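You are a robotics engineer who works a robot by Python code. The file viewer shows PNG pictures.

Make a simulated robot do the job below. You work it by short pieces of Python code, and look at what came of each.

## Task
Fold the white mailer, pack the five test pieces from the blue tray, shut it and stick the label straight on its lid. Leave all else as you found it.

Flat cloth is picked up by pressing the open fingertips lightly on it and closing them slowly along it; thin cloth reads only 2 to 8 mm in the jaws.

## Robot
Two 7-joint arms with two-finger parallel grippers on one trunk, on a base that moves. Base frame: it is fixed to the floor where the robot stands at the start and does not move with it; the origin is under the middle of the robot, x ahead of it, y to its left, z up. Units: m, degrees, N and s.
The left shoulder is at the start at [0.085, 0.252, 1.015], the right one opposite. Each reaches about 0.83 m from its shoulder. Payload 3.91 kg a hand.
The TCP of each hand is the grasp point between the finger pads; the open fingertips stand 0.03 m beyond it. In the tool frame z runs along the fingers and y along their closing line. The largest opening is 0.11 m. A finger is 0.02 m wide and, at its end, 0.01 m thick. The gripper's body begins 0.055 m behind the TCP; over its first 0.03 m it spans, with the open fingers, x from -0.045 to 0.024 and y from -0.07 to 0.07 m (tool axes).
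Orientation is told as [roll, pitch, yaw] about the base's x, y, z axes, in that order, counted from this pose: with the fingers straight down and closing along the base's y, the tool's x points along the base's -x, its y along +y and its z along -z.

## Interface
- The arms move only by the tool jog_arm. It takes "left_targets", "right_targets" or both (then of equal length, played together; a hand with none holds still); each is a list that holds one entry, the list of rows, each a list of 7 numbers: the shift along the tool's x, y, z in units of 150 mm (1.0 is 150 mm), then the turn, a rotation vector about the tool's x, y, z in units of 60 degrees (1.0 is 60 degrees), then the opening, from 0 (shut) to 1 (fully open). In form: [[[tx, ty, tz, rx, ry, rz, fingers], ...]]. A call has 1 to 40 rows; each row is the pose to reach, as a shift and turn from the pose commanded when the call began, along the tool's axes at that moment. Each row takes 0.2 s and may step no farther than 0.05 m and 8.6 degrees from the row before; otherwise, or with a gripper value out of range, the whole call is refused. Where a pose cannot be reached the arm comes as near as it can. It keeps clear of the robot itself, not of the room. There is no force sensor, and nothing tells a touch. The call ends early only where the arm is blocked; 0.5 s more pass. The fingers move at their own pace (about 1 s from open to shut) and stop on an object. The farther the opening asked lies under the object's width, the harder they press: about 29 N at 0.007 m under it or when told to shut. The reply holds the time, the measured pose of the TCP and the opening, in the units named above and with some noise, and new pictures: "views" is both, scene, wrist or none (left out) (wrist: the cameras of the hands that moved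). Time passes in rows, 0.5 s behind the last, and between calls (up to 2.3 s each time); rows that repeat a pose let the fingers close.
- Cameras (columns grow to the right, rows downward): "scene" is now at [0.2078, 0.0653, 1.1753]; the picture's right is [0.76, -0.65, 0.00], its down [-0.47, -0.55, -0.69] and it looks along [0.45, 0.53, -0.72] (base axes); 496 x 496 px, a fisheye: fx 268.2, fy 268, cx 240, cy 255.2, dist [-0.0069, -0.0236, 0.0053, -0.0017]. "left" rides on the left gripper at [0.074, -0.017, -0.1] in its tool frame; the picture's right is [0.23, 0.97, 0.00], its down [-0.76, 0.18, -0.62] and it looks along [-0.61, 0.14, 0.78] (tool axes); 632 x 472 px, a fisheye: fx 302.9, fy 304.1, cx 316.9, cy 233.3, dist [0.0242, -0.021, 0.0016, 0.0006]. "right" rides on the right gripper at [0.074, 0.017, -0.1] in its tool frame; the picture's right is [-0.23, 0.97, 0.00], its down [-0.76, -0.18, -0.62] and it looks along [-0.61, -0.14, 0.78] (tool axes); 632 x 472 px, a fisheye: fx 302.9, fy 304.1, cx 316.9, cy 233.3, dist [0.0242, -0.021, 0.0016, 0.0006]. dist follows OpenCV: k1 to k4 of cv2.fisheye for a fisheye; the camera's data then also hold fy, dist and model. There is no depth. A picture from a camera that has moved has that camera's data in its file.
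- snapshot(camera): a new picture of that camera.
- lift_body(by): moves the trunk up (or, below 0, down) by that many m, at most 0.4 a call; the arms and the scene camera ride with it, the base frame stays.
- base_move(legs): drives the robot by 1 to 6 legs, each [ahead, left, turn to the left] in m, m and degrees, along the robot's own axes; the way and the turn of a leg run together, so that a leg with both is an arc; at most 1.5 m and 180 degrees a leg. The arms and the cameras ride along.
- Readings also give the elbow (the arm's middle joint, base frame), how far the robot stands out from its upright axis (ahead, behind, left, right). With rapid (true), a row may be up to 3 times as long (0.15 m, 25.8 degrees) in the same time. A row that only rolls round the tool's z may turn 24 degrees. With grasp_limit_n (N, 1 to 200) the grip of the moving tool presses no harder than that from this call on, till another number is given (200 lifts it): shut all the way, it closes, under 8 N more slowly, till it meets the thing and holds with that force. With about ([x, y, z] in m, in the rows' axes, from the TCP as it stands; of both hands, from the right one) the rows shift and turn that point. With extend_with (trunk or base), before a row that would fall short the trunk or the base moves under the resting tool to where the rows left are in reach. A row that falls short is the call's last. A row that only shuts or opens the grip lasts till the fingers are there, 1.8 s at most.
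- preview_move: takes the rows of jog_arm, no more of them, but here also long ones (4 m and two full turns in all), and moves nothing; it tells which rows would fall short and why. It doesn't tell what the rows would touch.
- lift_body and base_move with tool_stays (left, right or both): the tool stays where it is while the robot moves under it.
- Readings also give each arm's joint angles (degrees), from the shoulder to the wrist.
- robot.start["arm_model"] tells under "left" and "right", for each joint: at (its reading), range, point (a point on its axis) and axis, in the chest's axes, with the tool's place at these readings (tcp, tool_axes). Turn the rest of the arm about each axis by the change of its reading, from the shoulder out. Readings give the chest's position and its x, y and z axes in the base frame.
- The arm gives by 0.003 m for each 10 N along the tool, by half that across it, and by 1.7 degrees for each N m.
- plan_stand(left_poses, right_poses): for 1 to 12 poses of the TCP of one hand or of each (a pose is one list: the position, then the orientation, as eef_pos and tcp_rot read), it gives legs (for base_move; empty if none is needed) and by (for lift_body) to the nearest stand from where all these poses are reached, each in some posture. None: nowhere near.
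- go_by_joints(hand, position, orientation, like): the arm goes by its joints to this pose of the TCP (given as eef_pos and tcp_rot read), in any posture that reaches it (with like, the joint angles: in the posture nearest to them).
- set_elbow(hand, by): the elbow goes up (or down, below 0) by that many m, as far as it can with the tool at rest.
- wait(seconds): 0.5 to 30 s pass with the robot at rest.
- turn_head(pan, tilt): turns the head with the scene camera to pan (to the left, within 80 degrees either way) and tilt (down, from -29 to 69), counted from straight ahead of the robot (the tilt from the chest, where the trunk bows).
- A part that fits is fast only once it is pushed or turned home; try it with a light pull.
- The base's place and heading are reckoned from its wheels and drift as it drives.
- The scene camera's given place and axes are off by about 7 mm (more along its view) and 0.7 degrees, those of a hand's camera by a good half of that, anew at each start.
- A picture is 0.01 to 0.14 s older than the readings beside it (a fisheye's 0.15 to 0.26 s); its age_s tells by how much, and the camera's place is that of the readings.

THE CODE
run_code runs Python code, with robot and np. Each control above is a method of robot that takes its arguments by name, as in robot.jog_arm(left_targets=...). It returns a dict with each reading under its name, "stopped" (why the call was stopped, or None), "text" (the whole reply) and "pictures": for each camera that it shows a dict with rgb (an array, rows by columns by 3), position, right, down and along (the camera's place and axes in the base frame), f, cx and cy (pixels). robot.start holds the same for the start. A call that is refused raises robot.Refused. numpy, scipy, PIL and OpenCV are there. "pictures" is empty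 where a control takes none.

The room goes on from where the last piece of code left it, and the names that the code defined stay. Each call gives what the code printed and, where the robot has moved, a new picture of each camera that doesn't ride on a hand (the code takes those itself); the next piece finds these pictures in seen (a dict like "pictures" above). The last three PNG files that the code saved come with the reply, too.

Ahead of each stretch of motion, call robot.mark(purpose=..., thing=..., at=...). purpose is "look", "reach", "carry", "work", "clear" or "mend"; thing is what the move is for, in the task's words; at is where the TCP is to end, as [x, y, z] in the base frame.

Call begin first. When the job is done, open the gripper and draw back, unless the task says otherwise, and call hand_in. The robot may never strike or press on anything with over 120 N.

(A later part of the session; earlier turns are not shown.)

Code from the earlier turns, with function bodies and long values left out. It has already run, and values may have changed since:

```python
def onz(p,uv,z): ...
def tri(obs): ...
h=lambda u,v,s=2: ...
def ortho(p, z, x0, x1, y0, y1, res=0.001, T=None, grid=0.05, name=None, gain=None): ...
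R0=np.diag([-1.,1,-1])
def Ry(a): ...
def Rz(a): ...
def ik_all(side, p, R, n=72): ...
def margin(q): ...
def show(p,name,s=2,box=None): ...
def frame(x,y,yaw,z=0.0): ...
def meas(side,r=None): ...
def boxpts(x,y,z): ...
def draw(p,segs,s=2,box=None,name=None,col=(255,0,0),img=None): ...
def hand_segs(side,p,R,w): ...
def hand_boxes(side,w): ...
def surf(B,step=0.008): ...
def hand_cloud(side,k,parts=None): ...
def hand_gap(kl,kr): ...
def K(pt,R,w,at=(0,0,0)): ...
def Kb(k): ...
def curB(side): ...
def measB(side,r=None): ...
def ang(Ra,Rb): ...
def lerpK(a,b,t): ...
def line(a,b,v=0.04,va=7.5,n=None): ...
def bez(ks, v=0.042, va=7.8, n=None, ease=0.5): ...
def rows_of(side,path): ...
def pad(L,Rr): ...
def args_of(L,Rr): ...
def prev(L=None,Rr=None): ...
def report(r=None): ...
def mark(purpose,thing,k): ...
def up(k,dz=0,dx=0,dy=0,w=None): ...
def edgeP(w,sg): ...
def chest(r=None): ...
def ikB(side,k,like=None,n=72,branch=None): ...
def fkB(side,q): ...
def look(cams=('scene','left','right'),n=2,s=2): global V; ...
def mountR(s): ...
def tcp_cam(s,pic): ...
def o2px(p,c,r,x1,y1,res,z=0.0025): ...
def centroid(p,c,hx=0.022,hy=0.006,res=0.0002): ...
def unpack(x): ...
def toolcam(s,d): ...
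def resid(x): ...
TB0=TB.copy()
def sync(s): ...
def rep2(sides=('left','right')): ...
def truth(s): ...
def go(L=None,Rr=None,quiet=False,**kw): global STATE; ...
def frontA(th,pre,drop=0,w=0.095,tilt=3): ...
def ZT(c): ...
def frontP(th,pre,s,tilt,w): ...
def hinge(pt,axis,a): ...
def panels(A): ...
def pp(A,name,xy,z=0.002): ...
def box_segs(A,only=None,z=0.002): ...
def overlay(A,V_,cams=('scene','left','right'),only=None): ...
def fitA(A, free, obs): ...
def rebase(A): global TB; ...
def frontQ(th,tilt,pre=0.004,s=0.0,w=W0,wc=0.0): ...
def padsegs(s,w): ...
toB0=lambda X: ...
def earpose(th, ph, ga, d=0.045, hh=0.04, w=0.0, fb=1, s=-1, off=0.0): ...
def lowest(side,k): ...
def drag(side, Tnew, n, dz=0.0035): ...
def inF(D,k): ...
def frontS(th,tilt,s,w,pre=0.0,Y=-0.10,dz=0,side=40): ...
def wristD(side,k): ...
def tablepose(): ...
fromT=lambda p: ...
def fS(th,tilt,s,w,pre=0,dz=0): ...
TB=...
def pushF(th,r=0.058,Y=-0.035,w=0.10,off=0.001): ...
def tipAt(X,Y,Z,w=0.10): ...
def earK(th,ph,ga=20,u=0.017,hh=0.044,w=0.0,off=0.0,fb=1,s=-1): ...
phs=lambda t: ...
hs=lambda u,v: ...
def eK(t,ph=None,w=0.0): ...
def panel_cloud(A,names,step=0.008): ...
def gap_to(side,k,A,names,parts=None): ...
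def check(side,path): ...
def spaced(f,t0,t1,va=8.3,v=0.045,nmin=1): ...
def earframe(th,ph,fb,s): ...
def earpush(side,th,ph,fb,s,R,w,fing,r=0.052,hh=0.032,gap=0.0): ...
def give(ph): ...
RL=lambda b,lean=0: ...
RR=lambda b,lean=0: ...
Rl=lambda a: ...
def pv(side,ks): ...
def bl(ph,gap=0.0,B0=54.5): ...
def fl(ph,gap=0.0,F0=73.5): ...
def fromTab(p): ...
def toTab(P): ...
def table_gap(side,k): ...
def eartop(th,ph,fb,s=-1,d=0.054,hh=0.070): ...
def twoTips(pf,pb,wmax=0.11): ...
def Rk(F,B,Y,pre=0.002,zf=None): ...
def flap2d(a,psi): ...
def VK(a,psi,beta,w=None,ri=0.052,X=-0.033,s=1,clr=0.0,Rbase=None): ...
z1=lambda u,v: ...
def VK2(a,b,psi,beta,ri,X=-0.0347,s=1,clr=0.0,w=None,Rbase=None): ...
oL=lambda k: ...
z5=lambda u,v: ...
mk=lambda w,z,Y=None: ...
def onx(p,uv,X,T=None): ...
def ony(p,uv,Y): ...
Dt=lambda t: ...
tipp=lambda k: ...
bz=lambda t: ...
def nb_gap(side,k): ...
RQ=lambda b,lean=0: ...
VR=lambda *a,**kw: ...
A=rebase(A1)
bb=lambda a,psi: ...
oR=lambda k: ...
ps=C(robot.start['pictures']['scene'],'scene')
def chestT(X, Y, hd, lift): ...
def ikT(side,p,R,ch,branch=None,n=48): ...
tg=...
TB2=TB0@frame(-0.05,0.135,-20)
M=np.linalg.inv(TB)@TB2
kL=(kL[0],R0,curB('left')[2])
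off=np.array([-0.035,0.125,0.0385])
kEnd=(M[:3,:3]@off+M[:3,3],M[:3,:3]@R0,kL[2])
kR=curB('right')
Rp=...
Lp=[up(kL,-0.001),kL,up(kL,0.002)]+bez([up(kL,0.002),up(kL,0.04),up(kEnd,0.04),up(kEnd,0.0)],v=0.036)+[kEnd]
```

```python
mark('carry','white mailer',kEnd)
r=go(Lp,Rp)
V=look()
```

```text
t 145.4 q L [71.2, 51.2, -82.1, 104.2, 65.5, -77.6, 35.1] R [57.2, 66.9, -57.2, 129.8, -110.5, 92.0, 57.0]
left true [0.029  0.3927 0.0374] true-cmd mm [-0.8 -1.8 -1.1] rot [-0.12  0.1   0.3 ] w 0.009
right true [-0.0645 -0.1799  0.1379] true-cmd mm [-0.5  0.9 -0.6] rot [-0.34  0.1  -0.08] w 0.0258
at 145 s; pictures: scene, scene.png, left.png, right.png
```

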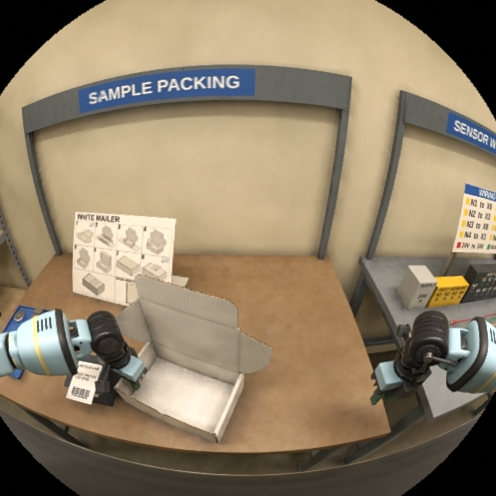

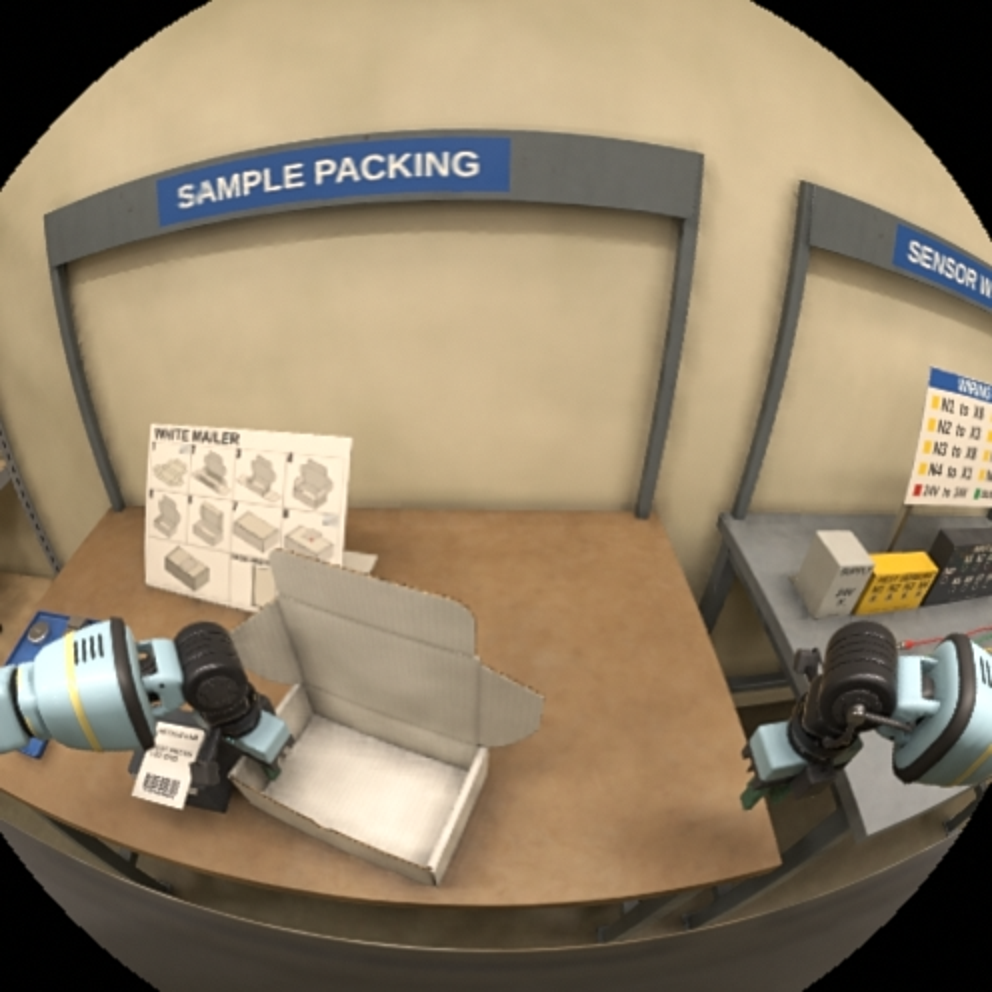

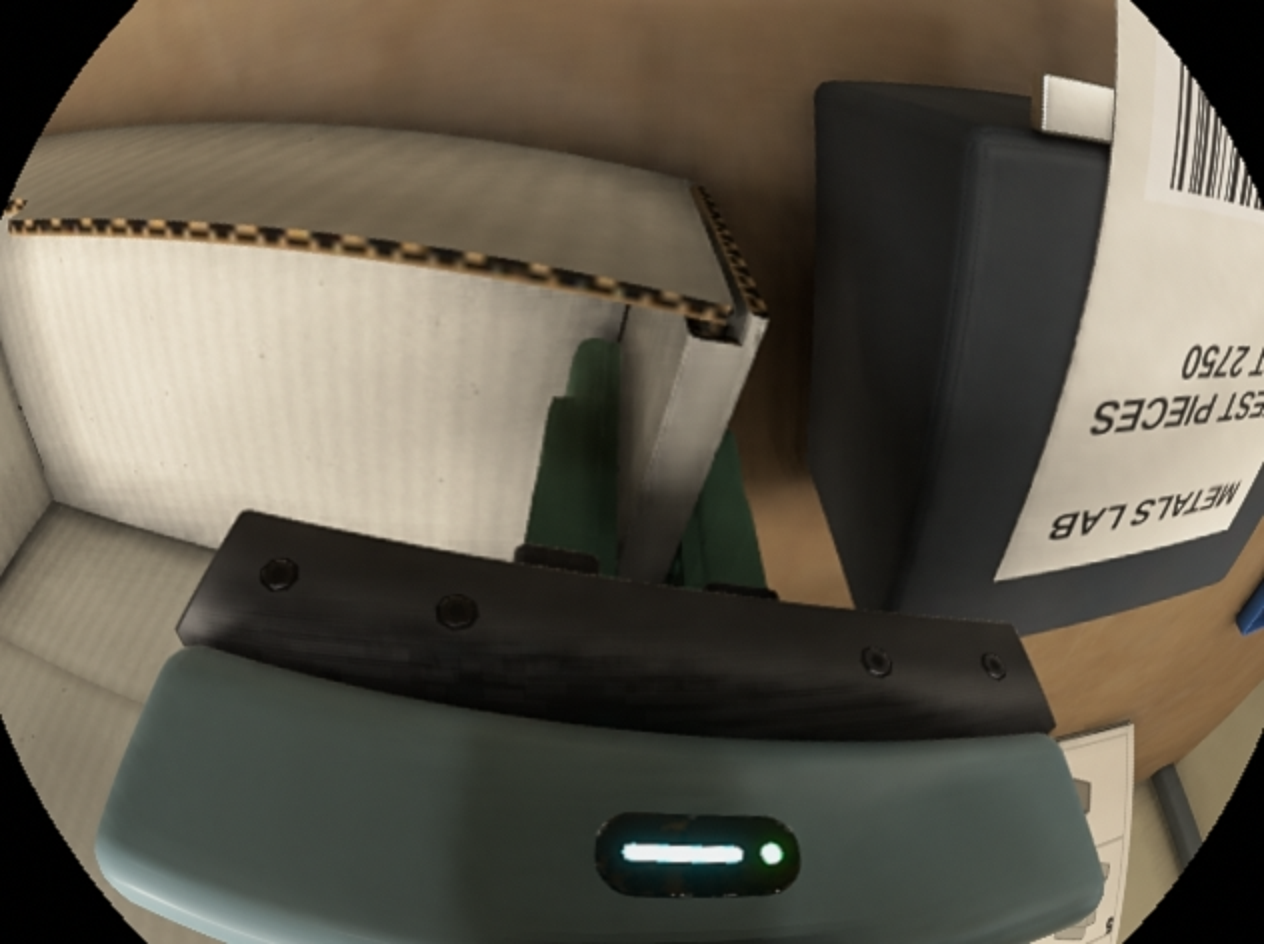

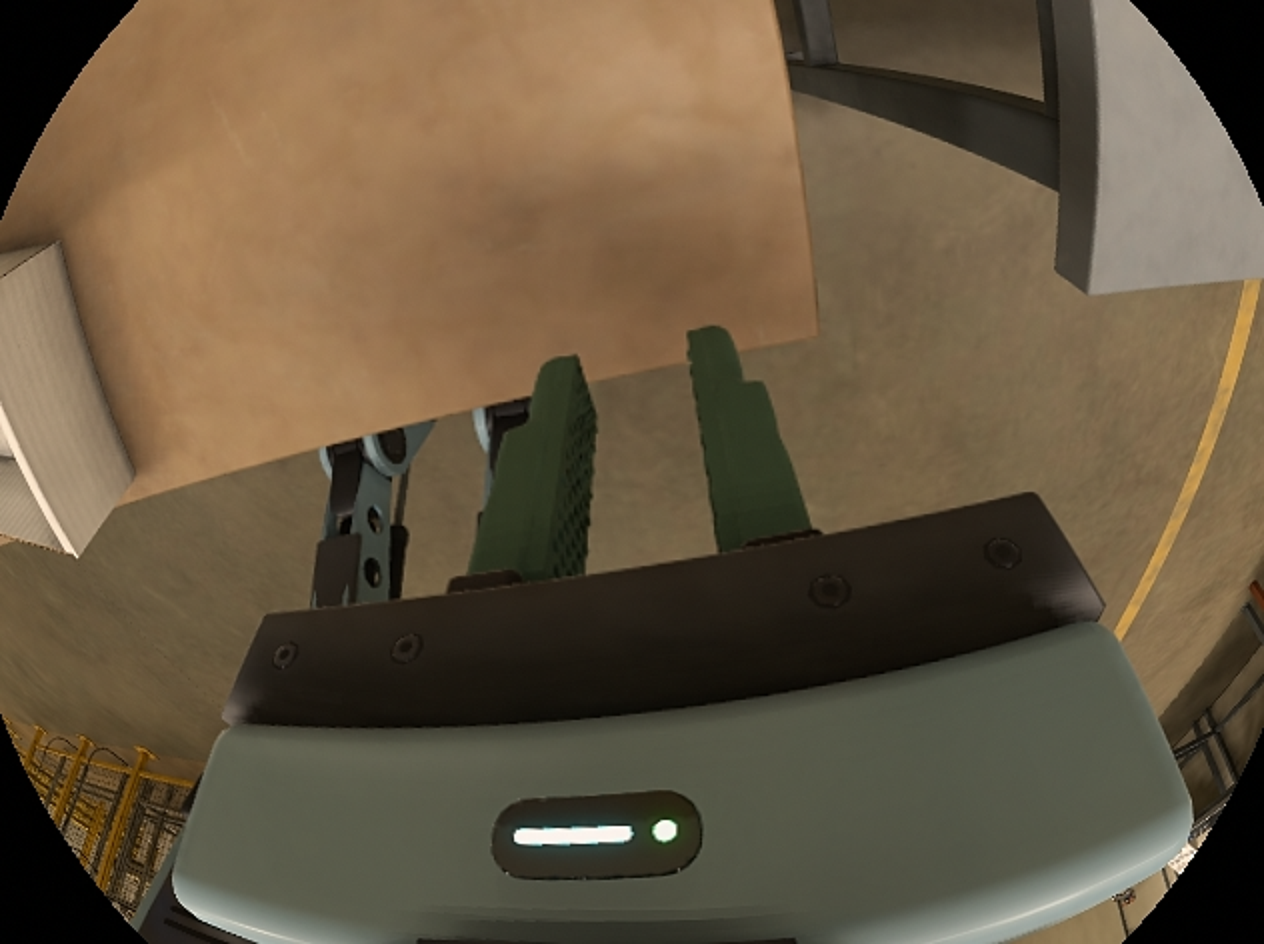

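```python
Vlab1=dict(V)
TB=TB2.copy()
k=curB('left'); print(k[0])
Lp=[up(k,0,w=0.028),up(k,0.03,-0.002,w=0.028),up(k,0.07,-0.008,w=0.028),up(k,0.105,-0.018,0.012,w=0.04),up(k,0.12,-0.022,0.022,w=0.05)]
print([round(gap_to('left',q,A,['lid','tuck','dL']),3) for q in Lp],check('left',Lp))
mark('clear','white mailer',Lp[-1])
r=go(Lp,None)
V=look(); Vlab2=dict(V)
```

```text
[-0.035   0.125   0.0385]
[0.014, 0.016, 0.021, 0.03, 0.035] []
t 147.1 q L [79.4, 60.5, -74.2, 116.1, 76.6, -89.6, 34.6] R [57.2, 66.9, -57.2, 129.8, -110.5, 92.0, 57.0]
left true [-0.057   0.1448  0.1592] true-cmd mm [-0.  -2.2  0.7] rot [-0.21 -0.07 -0.02] w 0.0498
right true [ 0.0729 -0.4468  0.1377] true-cmd mm [-0.6  0.8 -0.8] rot [-0.37  0.   -0.09] w 0.0258
at 147 s; pictures: scene, scene.png, left.png, right.png
```

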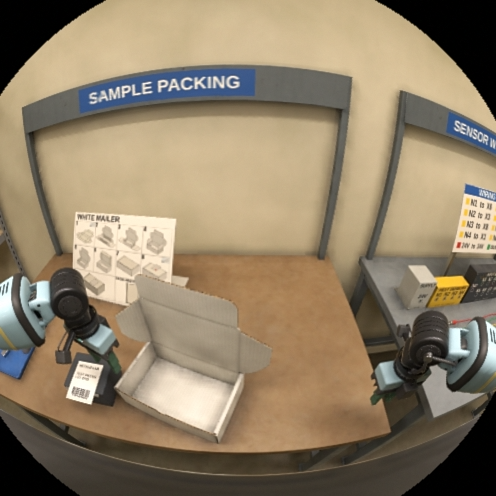

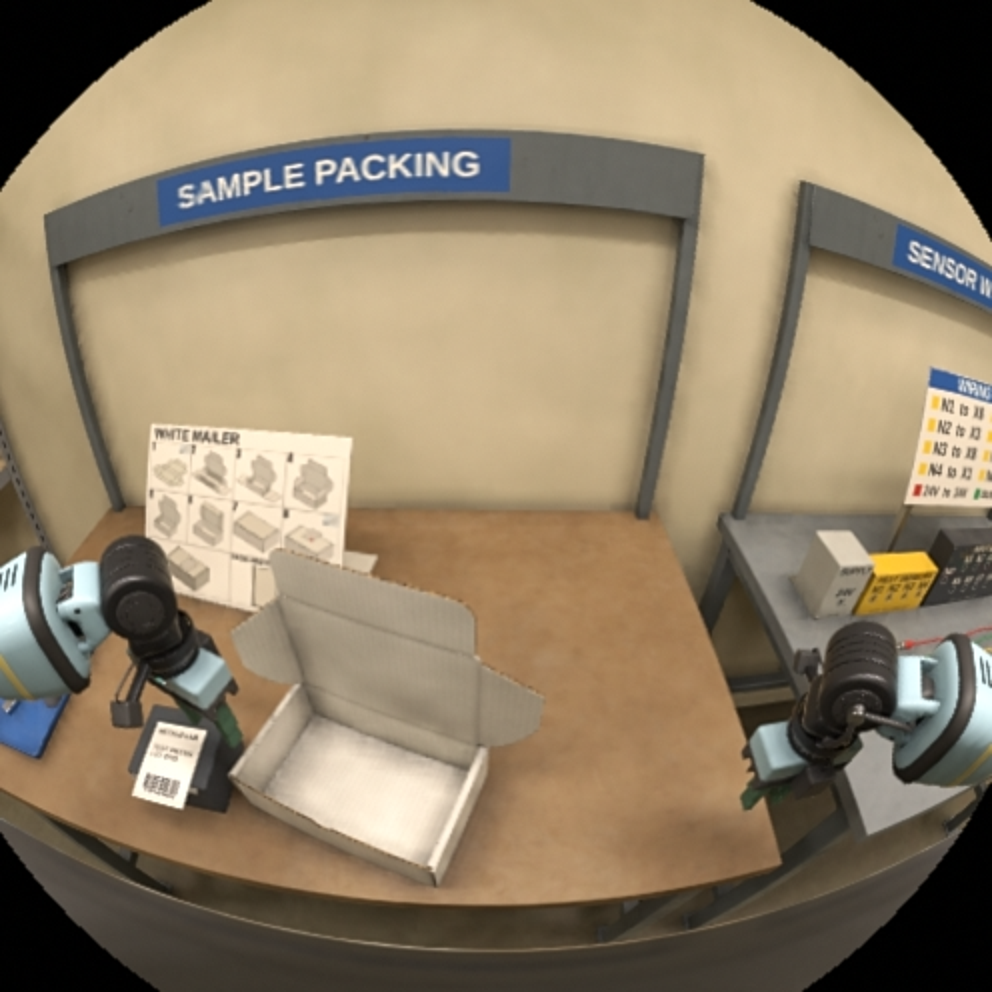

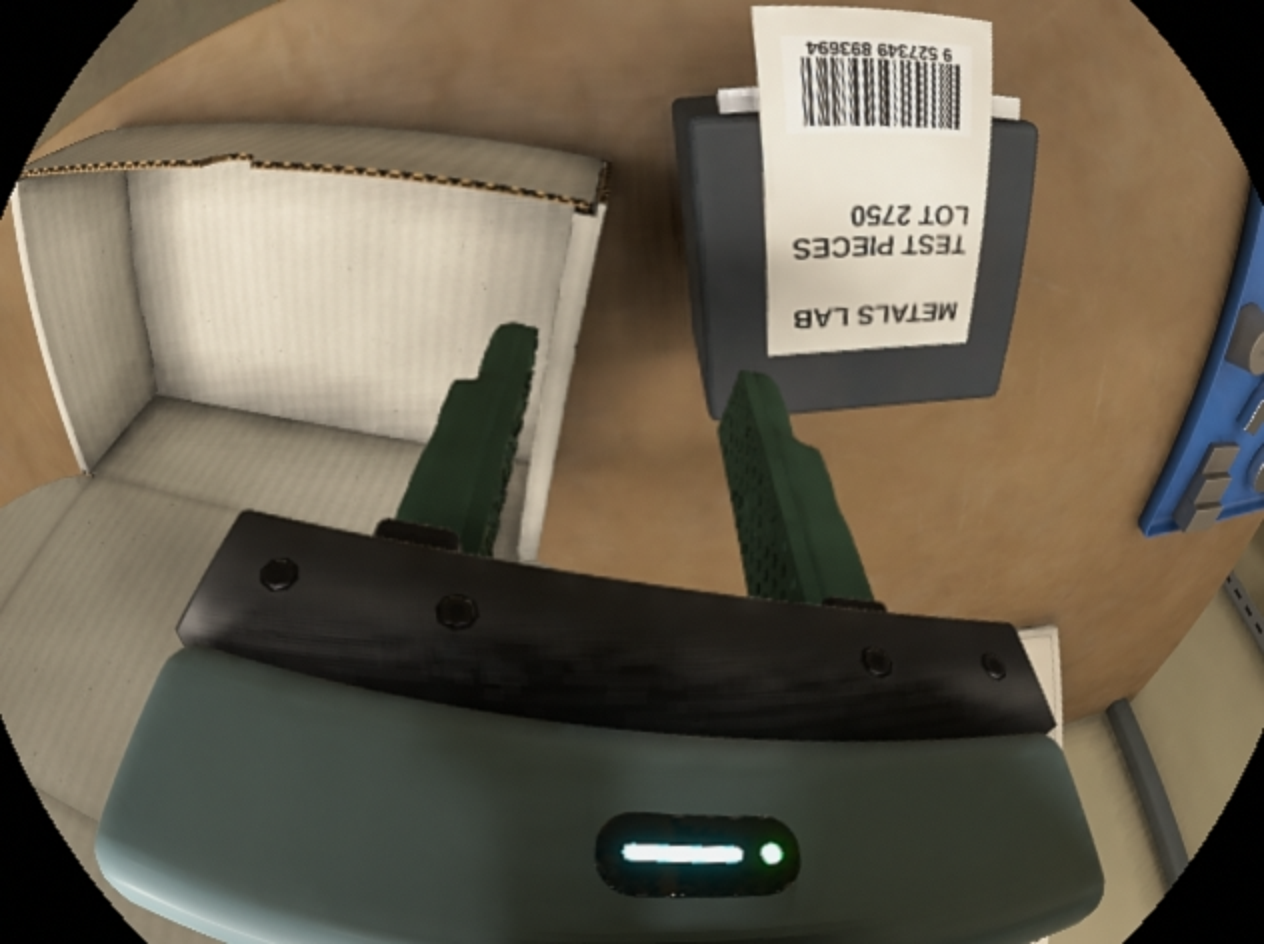

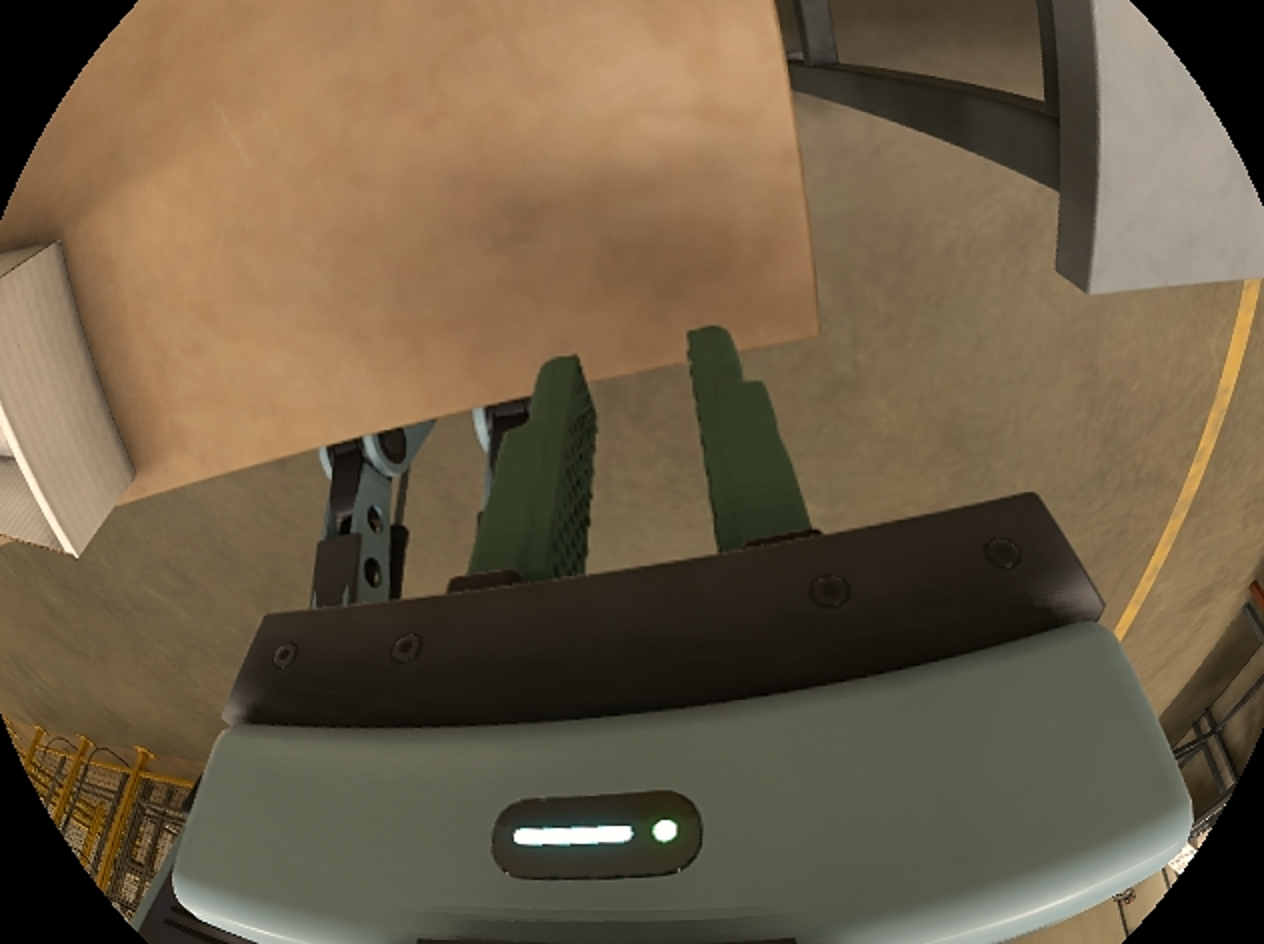

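```python
Vlab2=dict(look(n=6))
robot.mark(purpose='reach',thing='test pieces in the blue tray',at=[float(x) for x in np.round(TB0[:3,:3]@np.array([0.02,0.43,0.16])+TB0[:3,3],3)])
r=robot.base_move(legs=[[-0.05,0.287,-20.0]]); STATE=dict(r); print(r['text'])
for s in('left','right'): sync(s)
xy=r['robot x, y, heading']; print(toB0([xy[0],xy[1],0]),xy[2]-20.64)
V=look(n=4)
```

```text
t: 150.3
left_eef_pos: [0.4278, 0.7936, 0.9609]
left_tcp_rot: [-0.1, -0.1, -19.3]
left_width: 0.0498
left_joint angles: [79.4, 60.4, -74.2, 116.0, 76.6, -89.6, 34.5]
left_elbow: [0.2243, 1.025, 1.1592]
right_eef_pos: [0.3554, 0.1918, 0.938]
right_tcp_rot: [0.3, -0.1, -179.5]
right_width: 0.0258
right_joint angles: [57.2, 66.9, -57.2, 129.7, -110.5, 92.1, 57.0]
right_elbow: [0.1645, -0.0526, 1.1287]
trunk travel left (down, up): [-0.484, 0.03]
robot x, y, heading: [0.021, 0.4985, 0.1]
stands out: [0.46, 0.28, 0.599, 0.622]
chest position: [0.0292, 0.4963, 1.2354]
chest axes: [[0.9686, 0.0028, -0.2486], [-0.0028, 1.0, 0.0004], [0.2486, 0.0003, 0.9686]]
head pan, tilt: [0.0, 35.1]
[-0.4589  0.2945 -0.7982] -20.54
at 150 s; pictures: scene, scene.png, left.png, right.png
```

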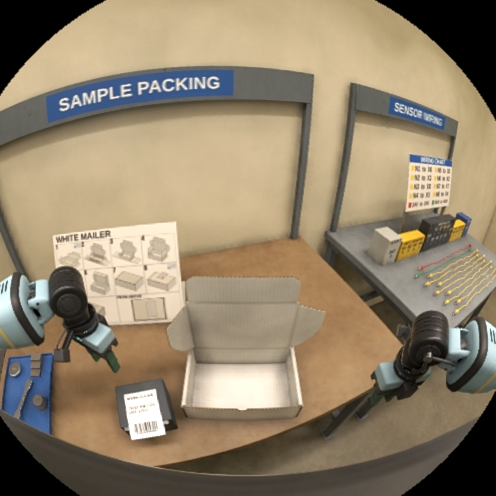

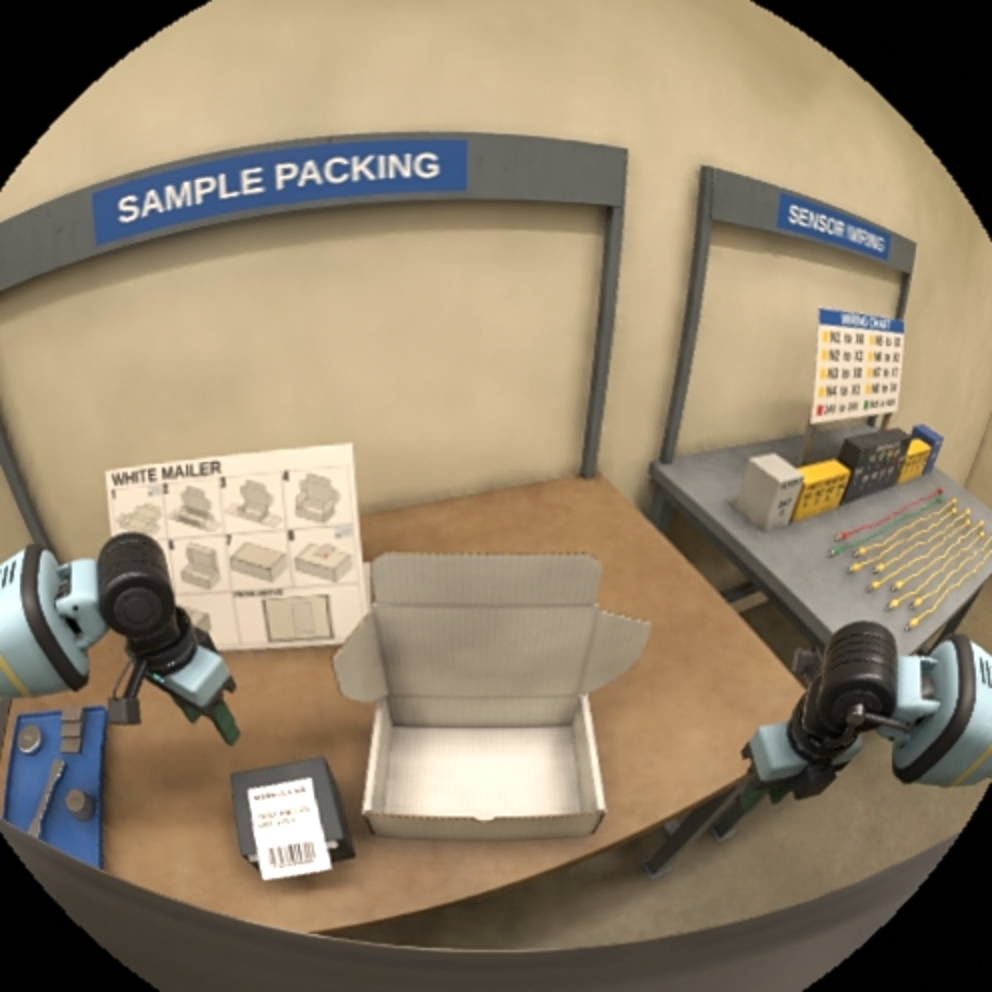

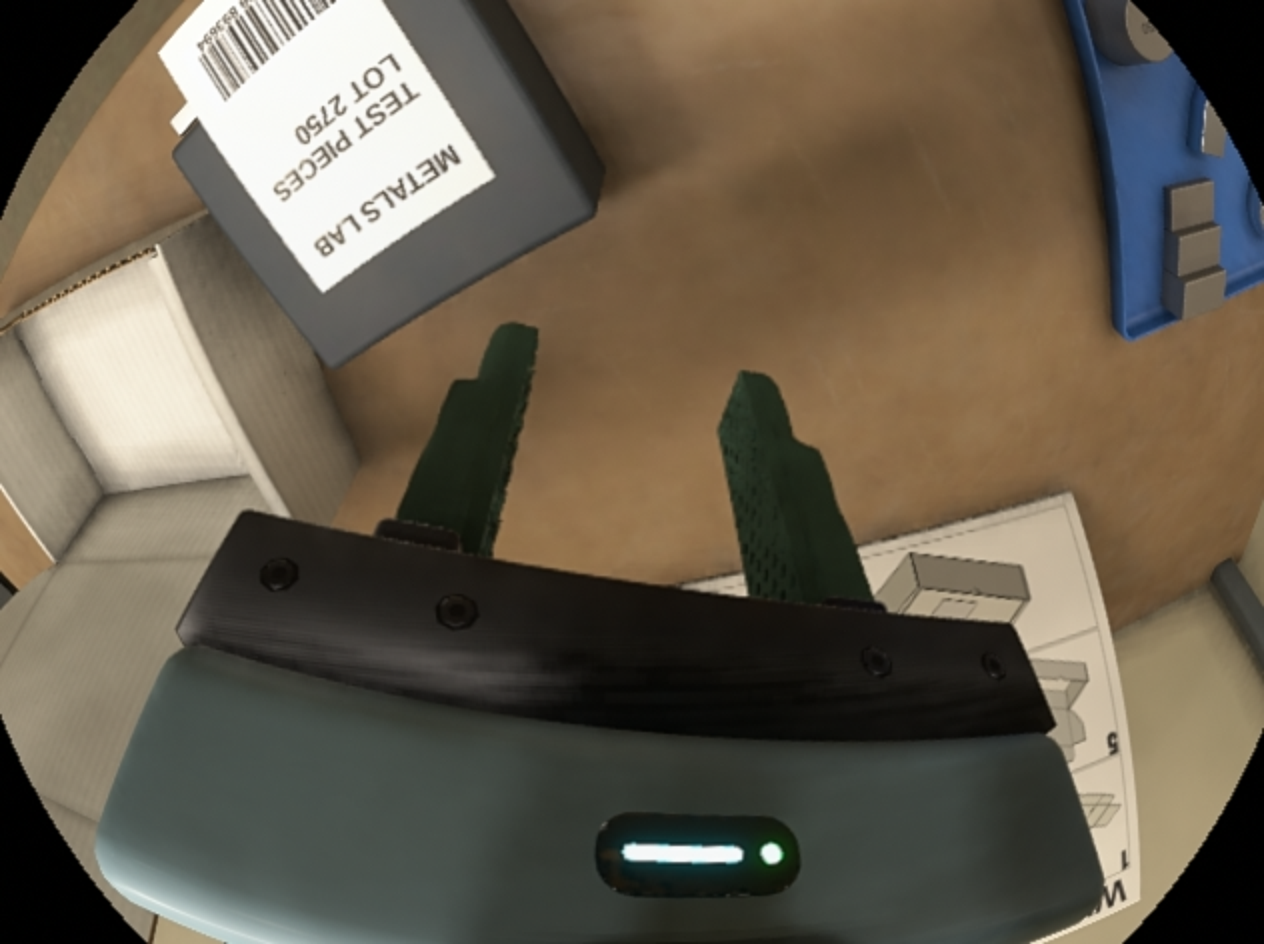

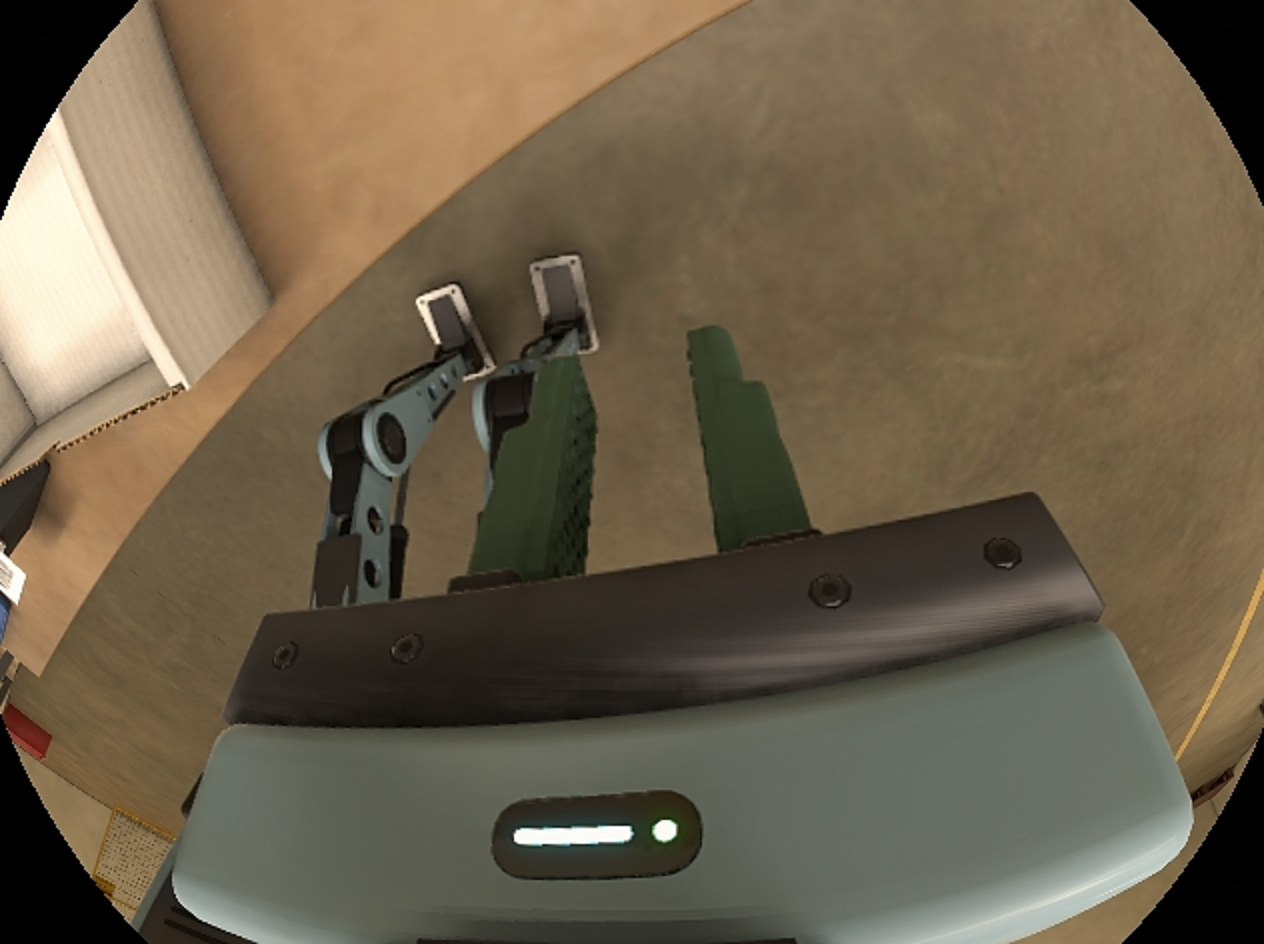

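```python
Vlab3=dict(V)
print(h(100,100), hs(100,100))
for nm,a,b in [('farR',(995,580),(769,356)),('farL',(1228,528),(967,341))]:
    X,res=tri([(Vlab1['left'],h(*a)),(Vlab2['left'],h(*b))]); print(nm,toB0(X),res)
zl=TB0[2,3]+0.072
for nm,b in [('nearR',(752,6)),('nearL',(992,22)),('farL',(967,341)),('farR',(769,356))]: print(nm,toB0(onz(Vlab2['left'],h(*b),zl))[0])
for nm,b in [('nearR',(160,52)),('farL',(495,176)),('farR',(323,293))]: print('now',nm,toB0(onz(V['left'],h(*b),zl))[0])
A['dL']=60; A['lid']=0
overlay(A,V)
```

```text
(49.75, 49.75) (104.625, 204.625)
farR [-0.0224  0.3365  0.0707] [array([ 0.2, -0.2]), array([-0.1,  0.1])]
farL [-0.0232  0.417   0.0706] [array([ 0.4, -0.6]), array([-0.2,  0.5])]
nearR [-0.143   0.3357  0.072 ]
nearL [-0.1433  0.4156  0.072 ]
farL [-0.0244  0.4163  0.072 ]
farR [-0.0233  0.3364  0.072 ]
now nearR [-0.145   0.3268  0.072 ]
now farL [-0.0293  0.405   0.072 ]
now farR [-0.0284  0.3268  0.072 ]
at 150 s; pictures: scene.png, left.png, right.png
```

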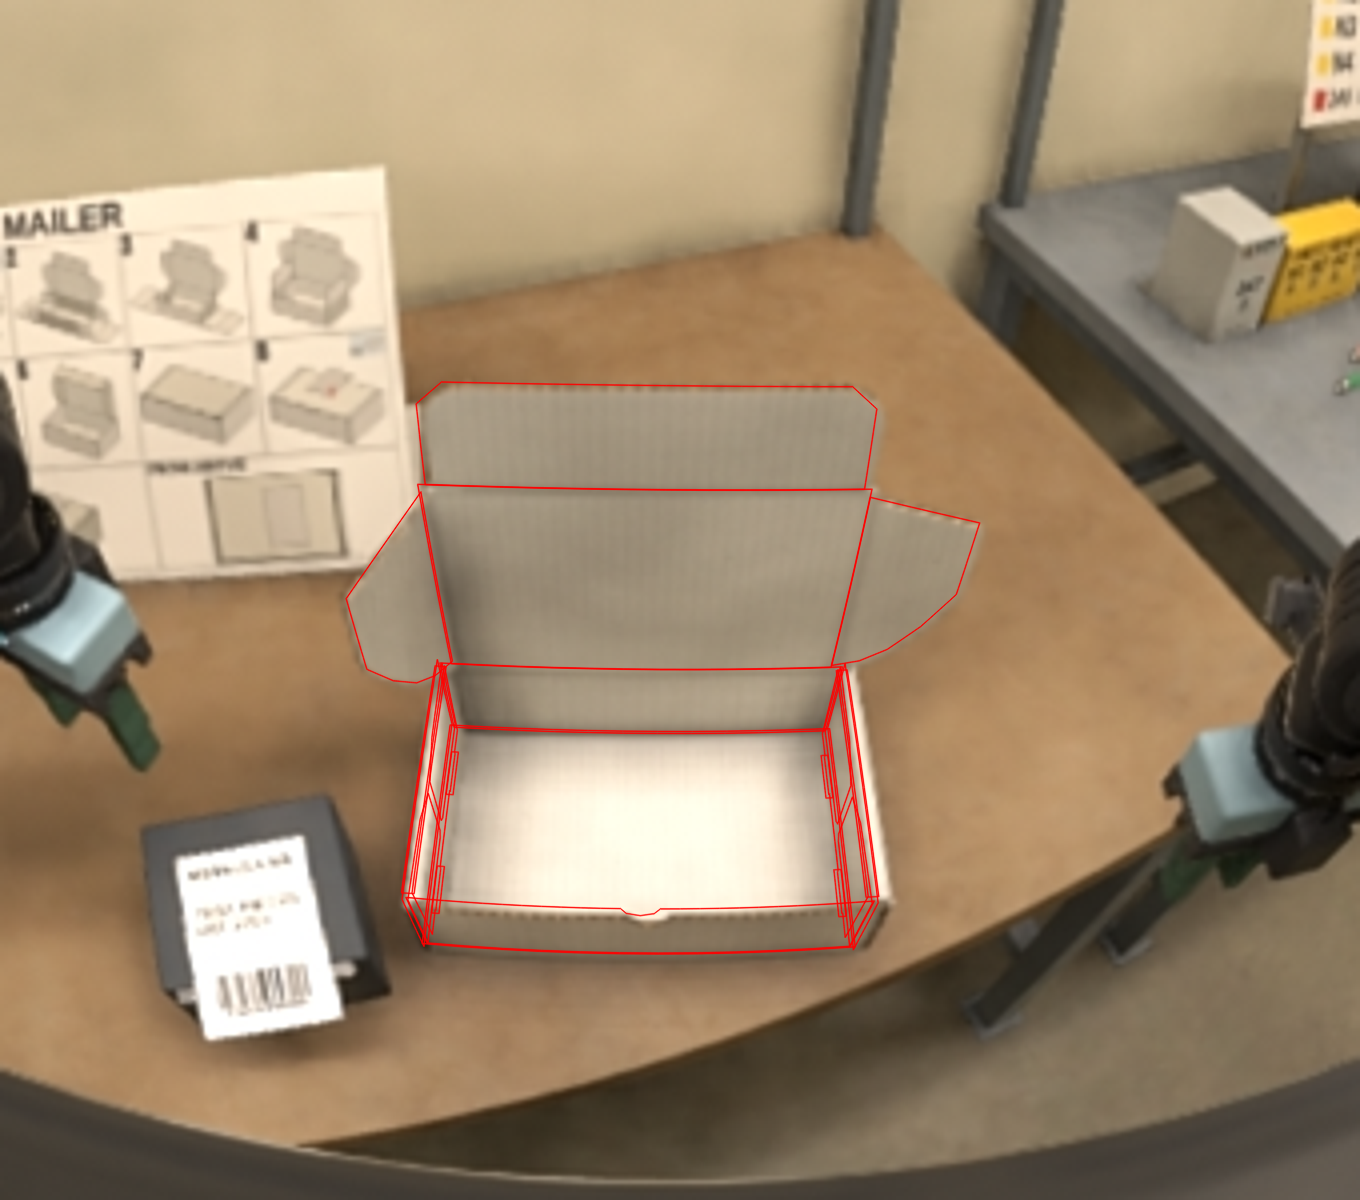

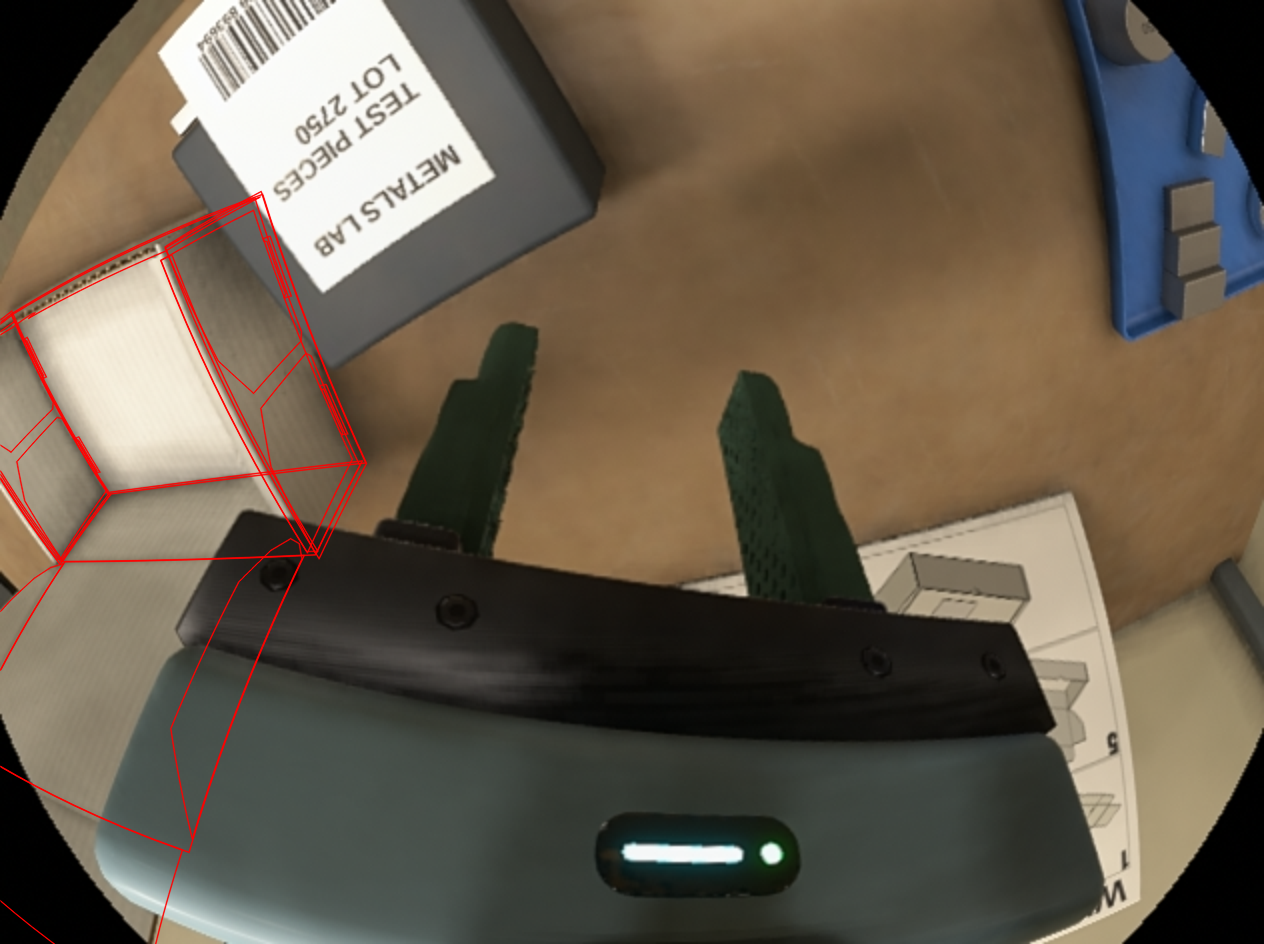

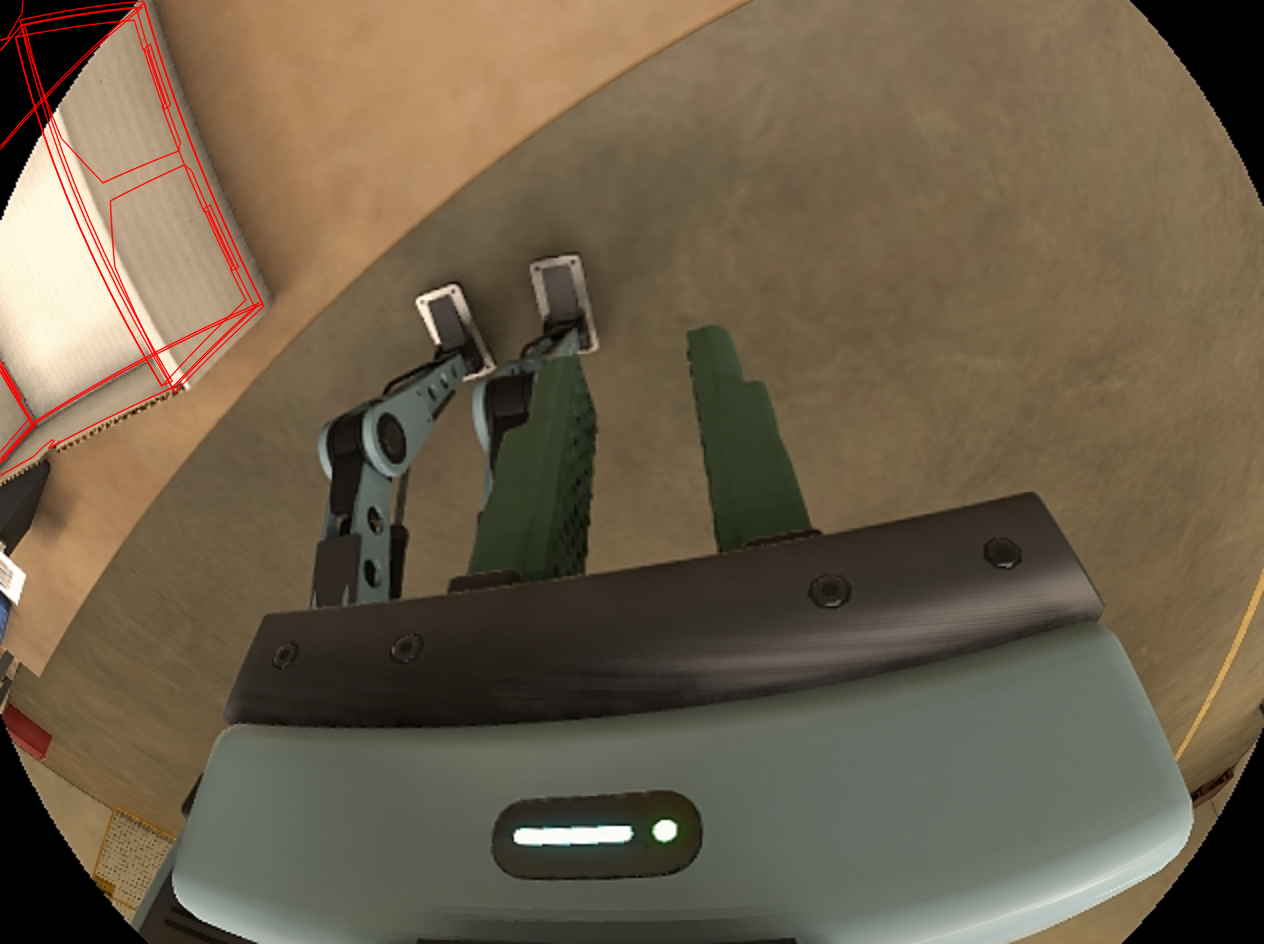

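```python
TB0=TB0@frame(-0.004,-0.009,0); TB=TB@frame(0,-0.006,0); tablepose()
MT=np.linalg.inv(TB)@TB0
def TK(p,yaw,w,tilt=0):
    M=np.linalg.inv(TB)@TB0
    return (M[:3,:3]@np.array(p,float)+M[:3,3],M[:3,:3]@Rz(yaw)@Ry(-tilt)@R0,w)
k0=curB('left'); print(toTab(k0[0]))
k1=TK((0.005,0.765,0.125),-20,0.04)
Lp=bez([k0,up(lerpK(k0,k1,0.8),0.03),k1],v=0.046)+[k1]
print(check('left',Lp),len(Lp)); prev(Lp,None)
```

```text
box in table frame [-0.0481  0.1384] -20.0
[[0.0301 0.4348 0.1597]]
[] 10
rows 10 min hand gap 0.486 at 0
every row is in reach
at 150 s; pictures: scene
```

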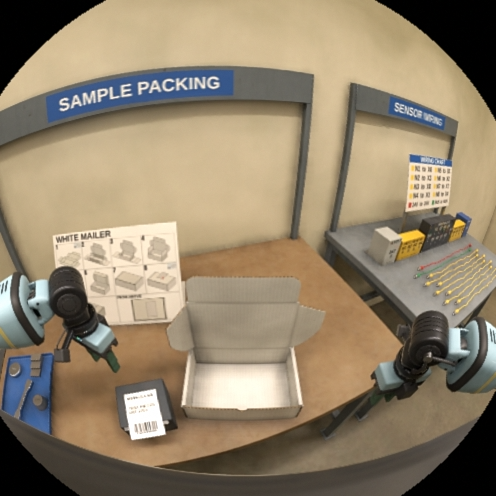

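```python
for uv in [(192,503),(28,375),(165,500)]:
    print(uv,toB0(onz(ps,h(*uv),0.0))[0])
show(ps,'a.png',5,(0,70,150,290))
print(ikB('left',k1,branch=-1), toTab(ikB('left',k1,branch=-1)[2]))
```

```text
(192, 503) [ 0.0782  1.2355 -0.7982]
(28, 375) [ 0.129   3.4718 -0.7982]
(165, 500) [ 0.0296  1.3503 -0.7982]
(39, array([ 100.,  103., -107.,  105.,   85.,  -69.,    4.]), array([-0.45,  0.6 ,  0.43])) [[-0.2657  0.8561  0.43  ]]
at 150 s; pictures: a.png
```

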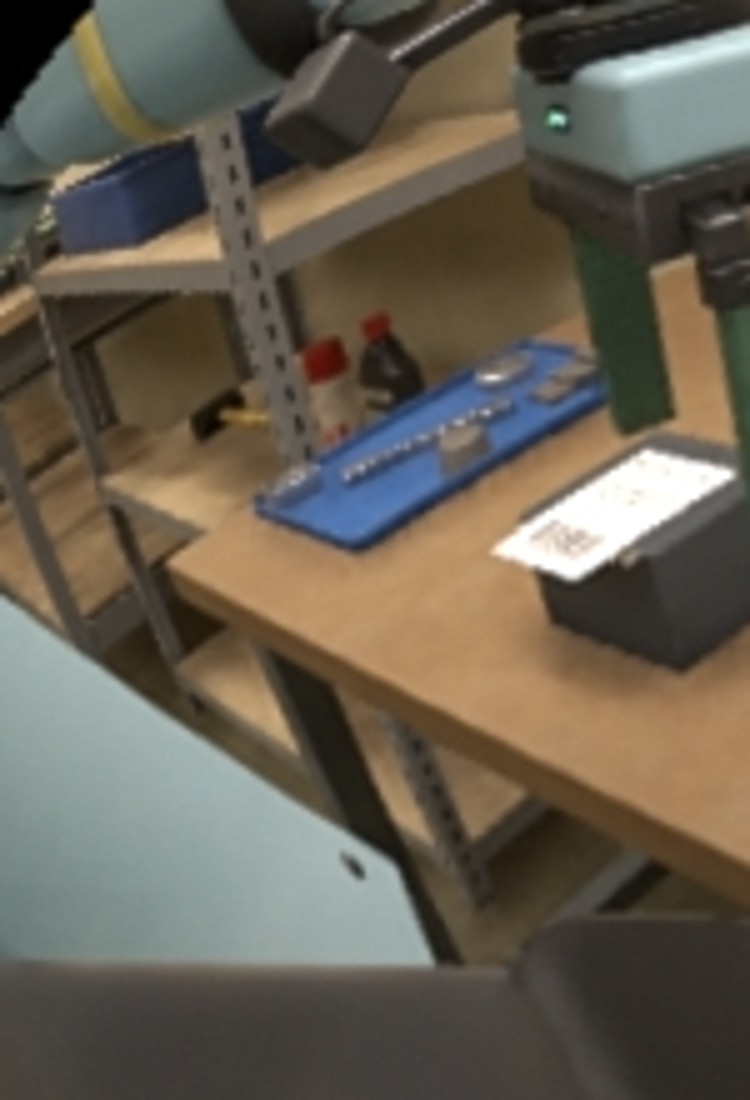

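```python
mark('reach','test piece (long bar)',k1)
r=go(Lp,None)
V=look(('scene','left'),n=5); Vt1=dict(V)
ortho(V['left'],0.004,-0.16,0.22,0.62,0.92,res=0.0004,T=TB0,name='o.png',grid=0.02)
```

```text
t 152.9 q L [68.5, 102.4, -82.2, 105.2, 90.2, -61.8, 4.0] R [57.0, 66.8, -57.4, 129.5, -110.7, 91.9, 56.9]
left true [-0.1643  0.6092  0.1249] true-cmd mm [ 0.1  2.3 -0.1] rot [-0.1  -0.16  0.25] w 0.0405
right true [-0.1092 -0.2959  0.1386] true-cmd mm [-2.7  0.8  0.6] rot [ 0.05  0.01 -0.12] w 0.0258
at 153 s; pictures: scene, scene.png, left.png, o.png
```

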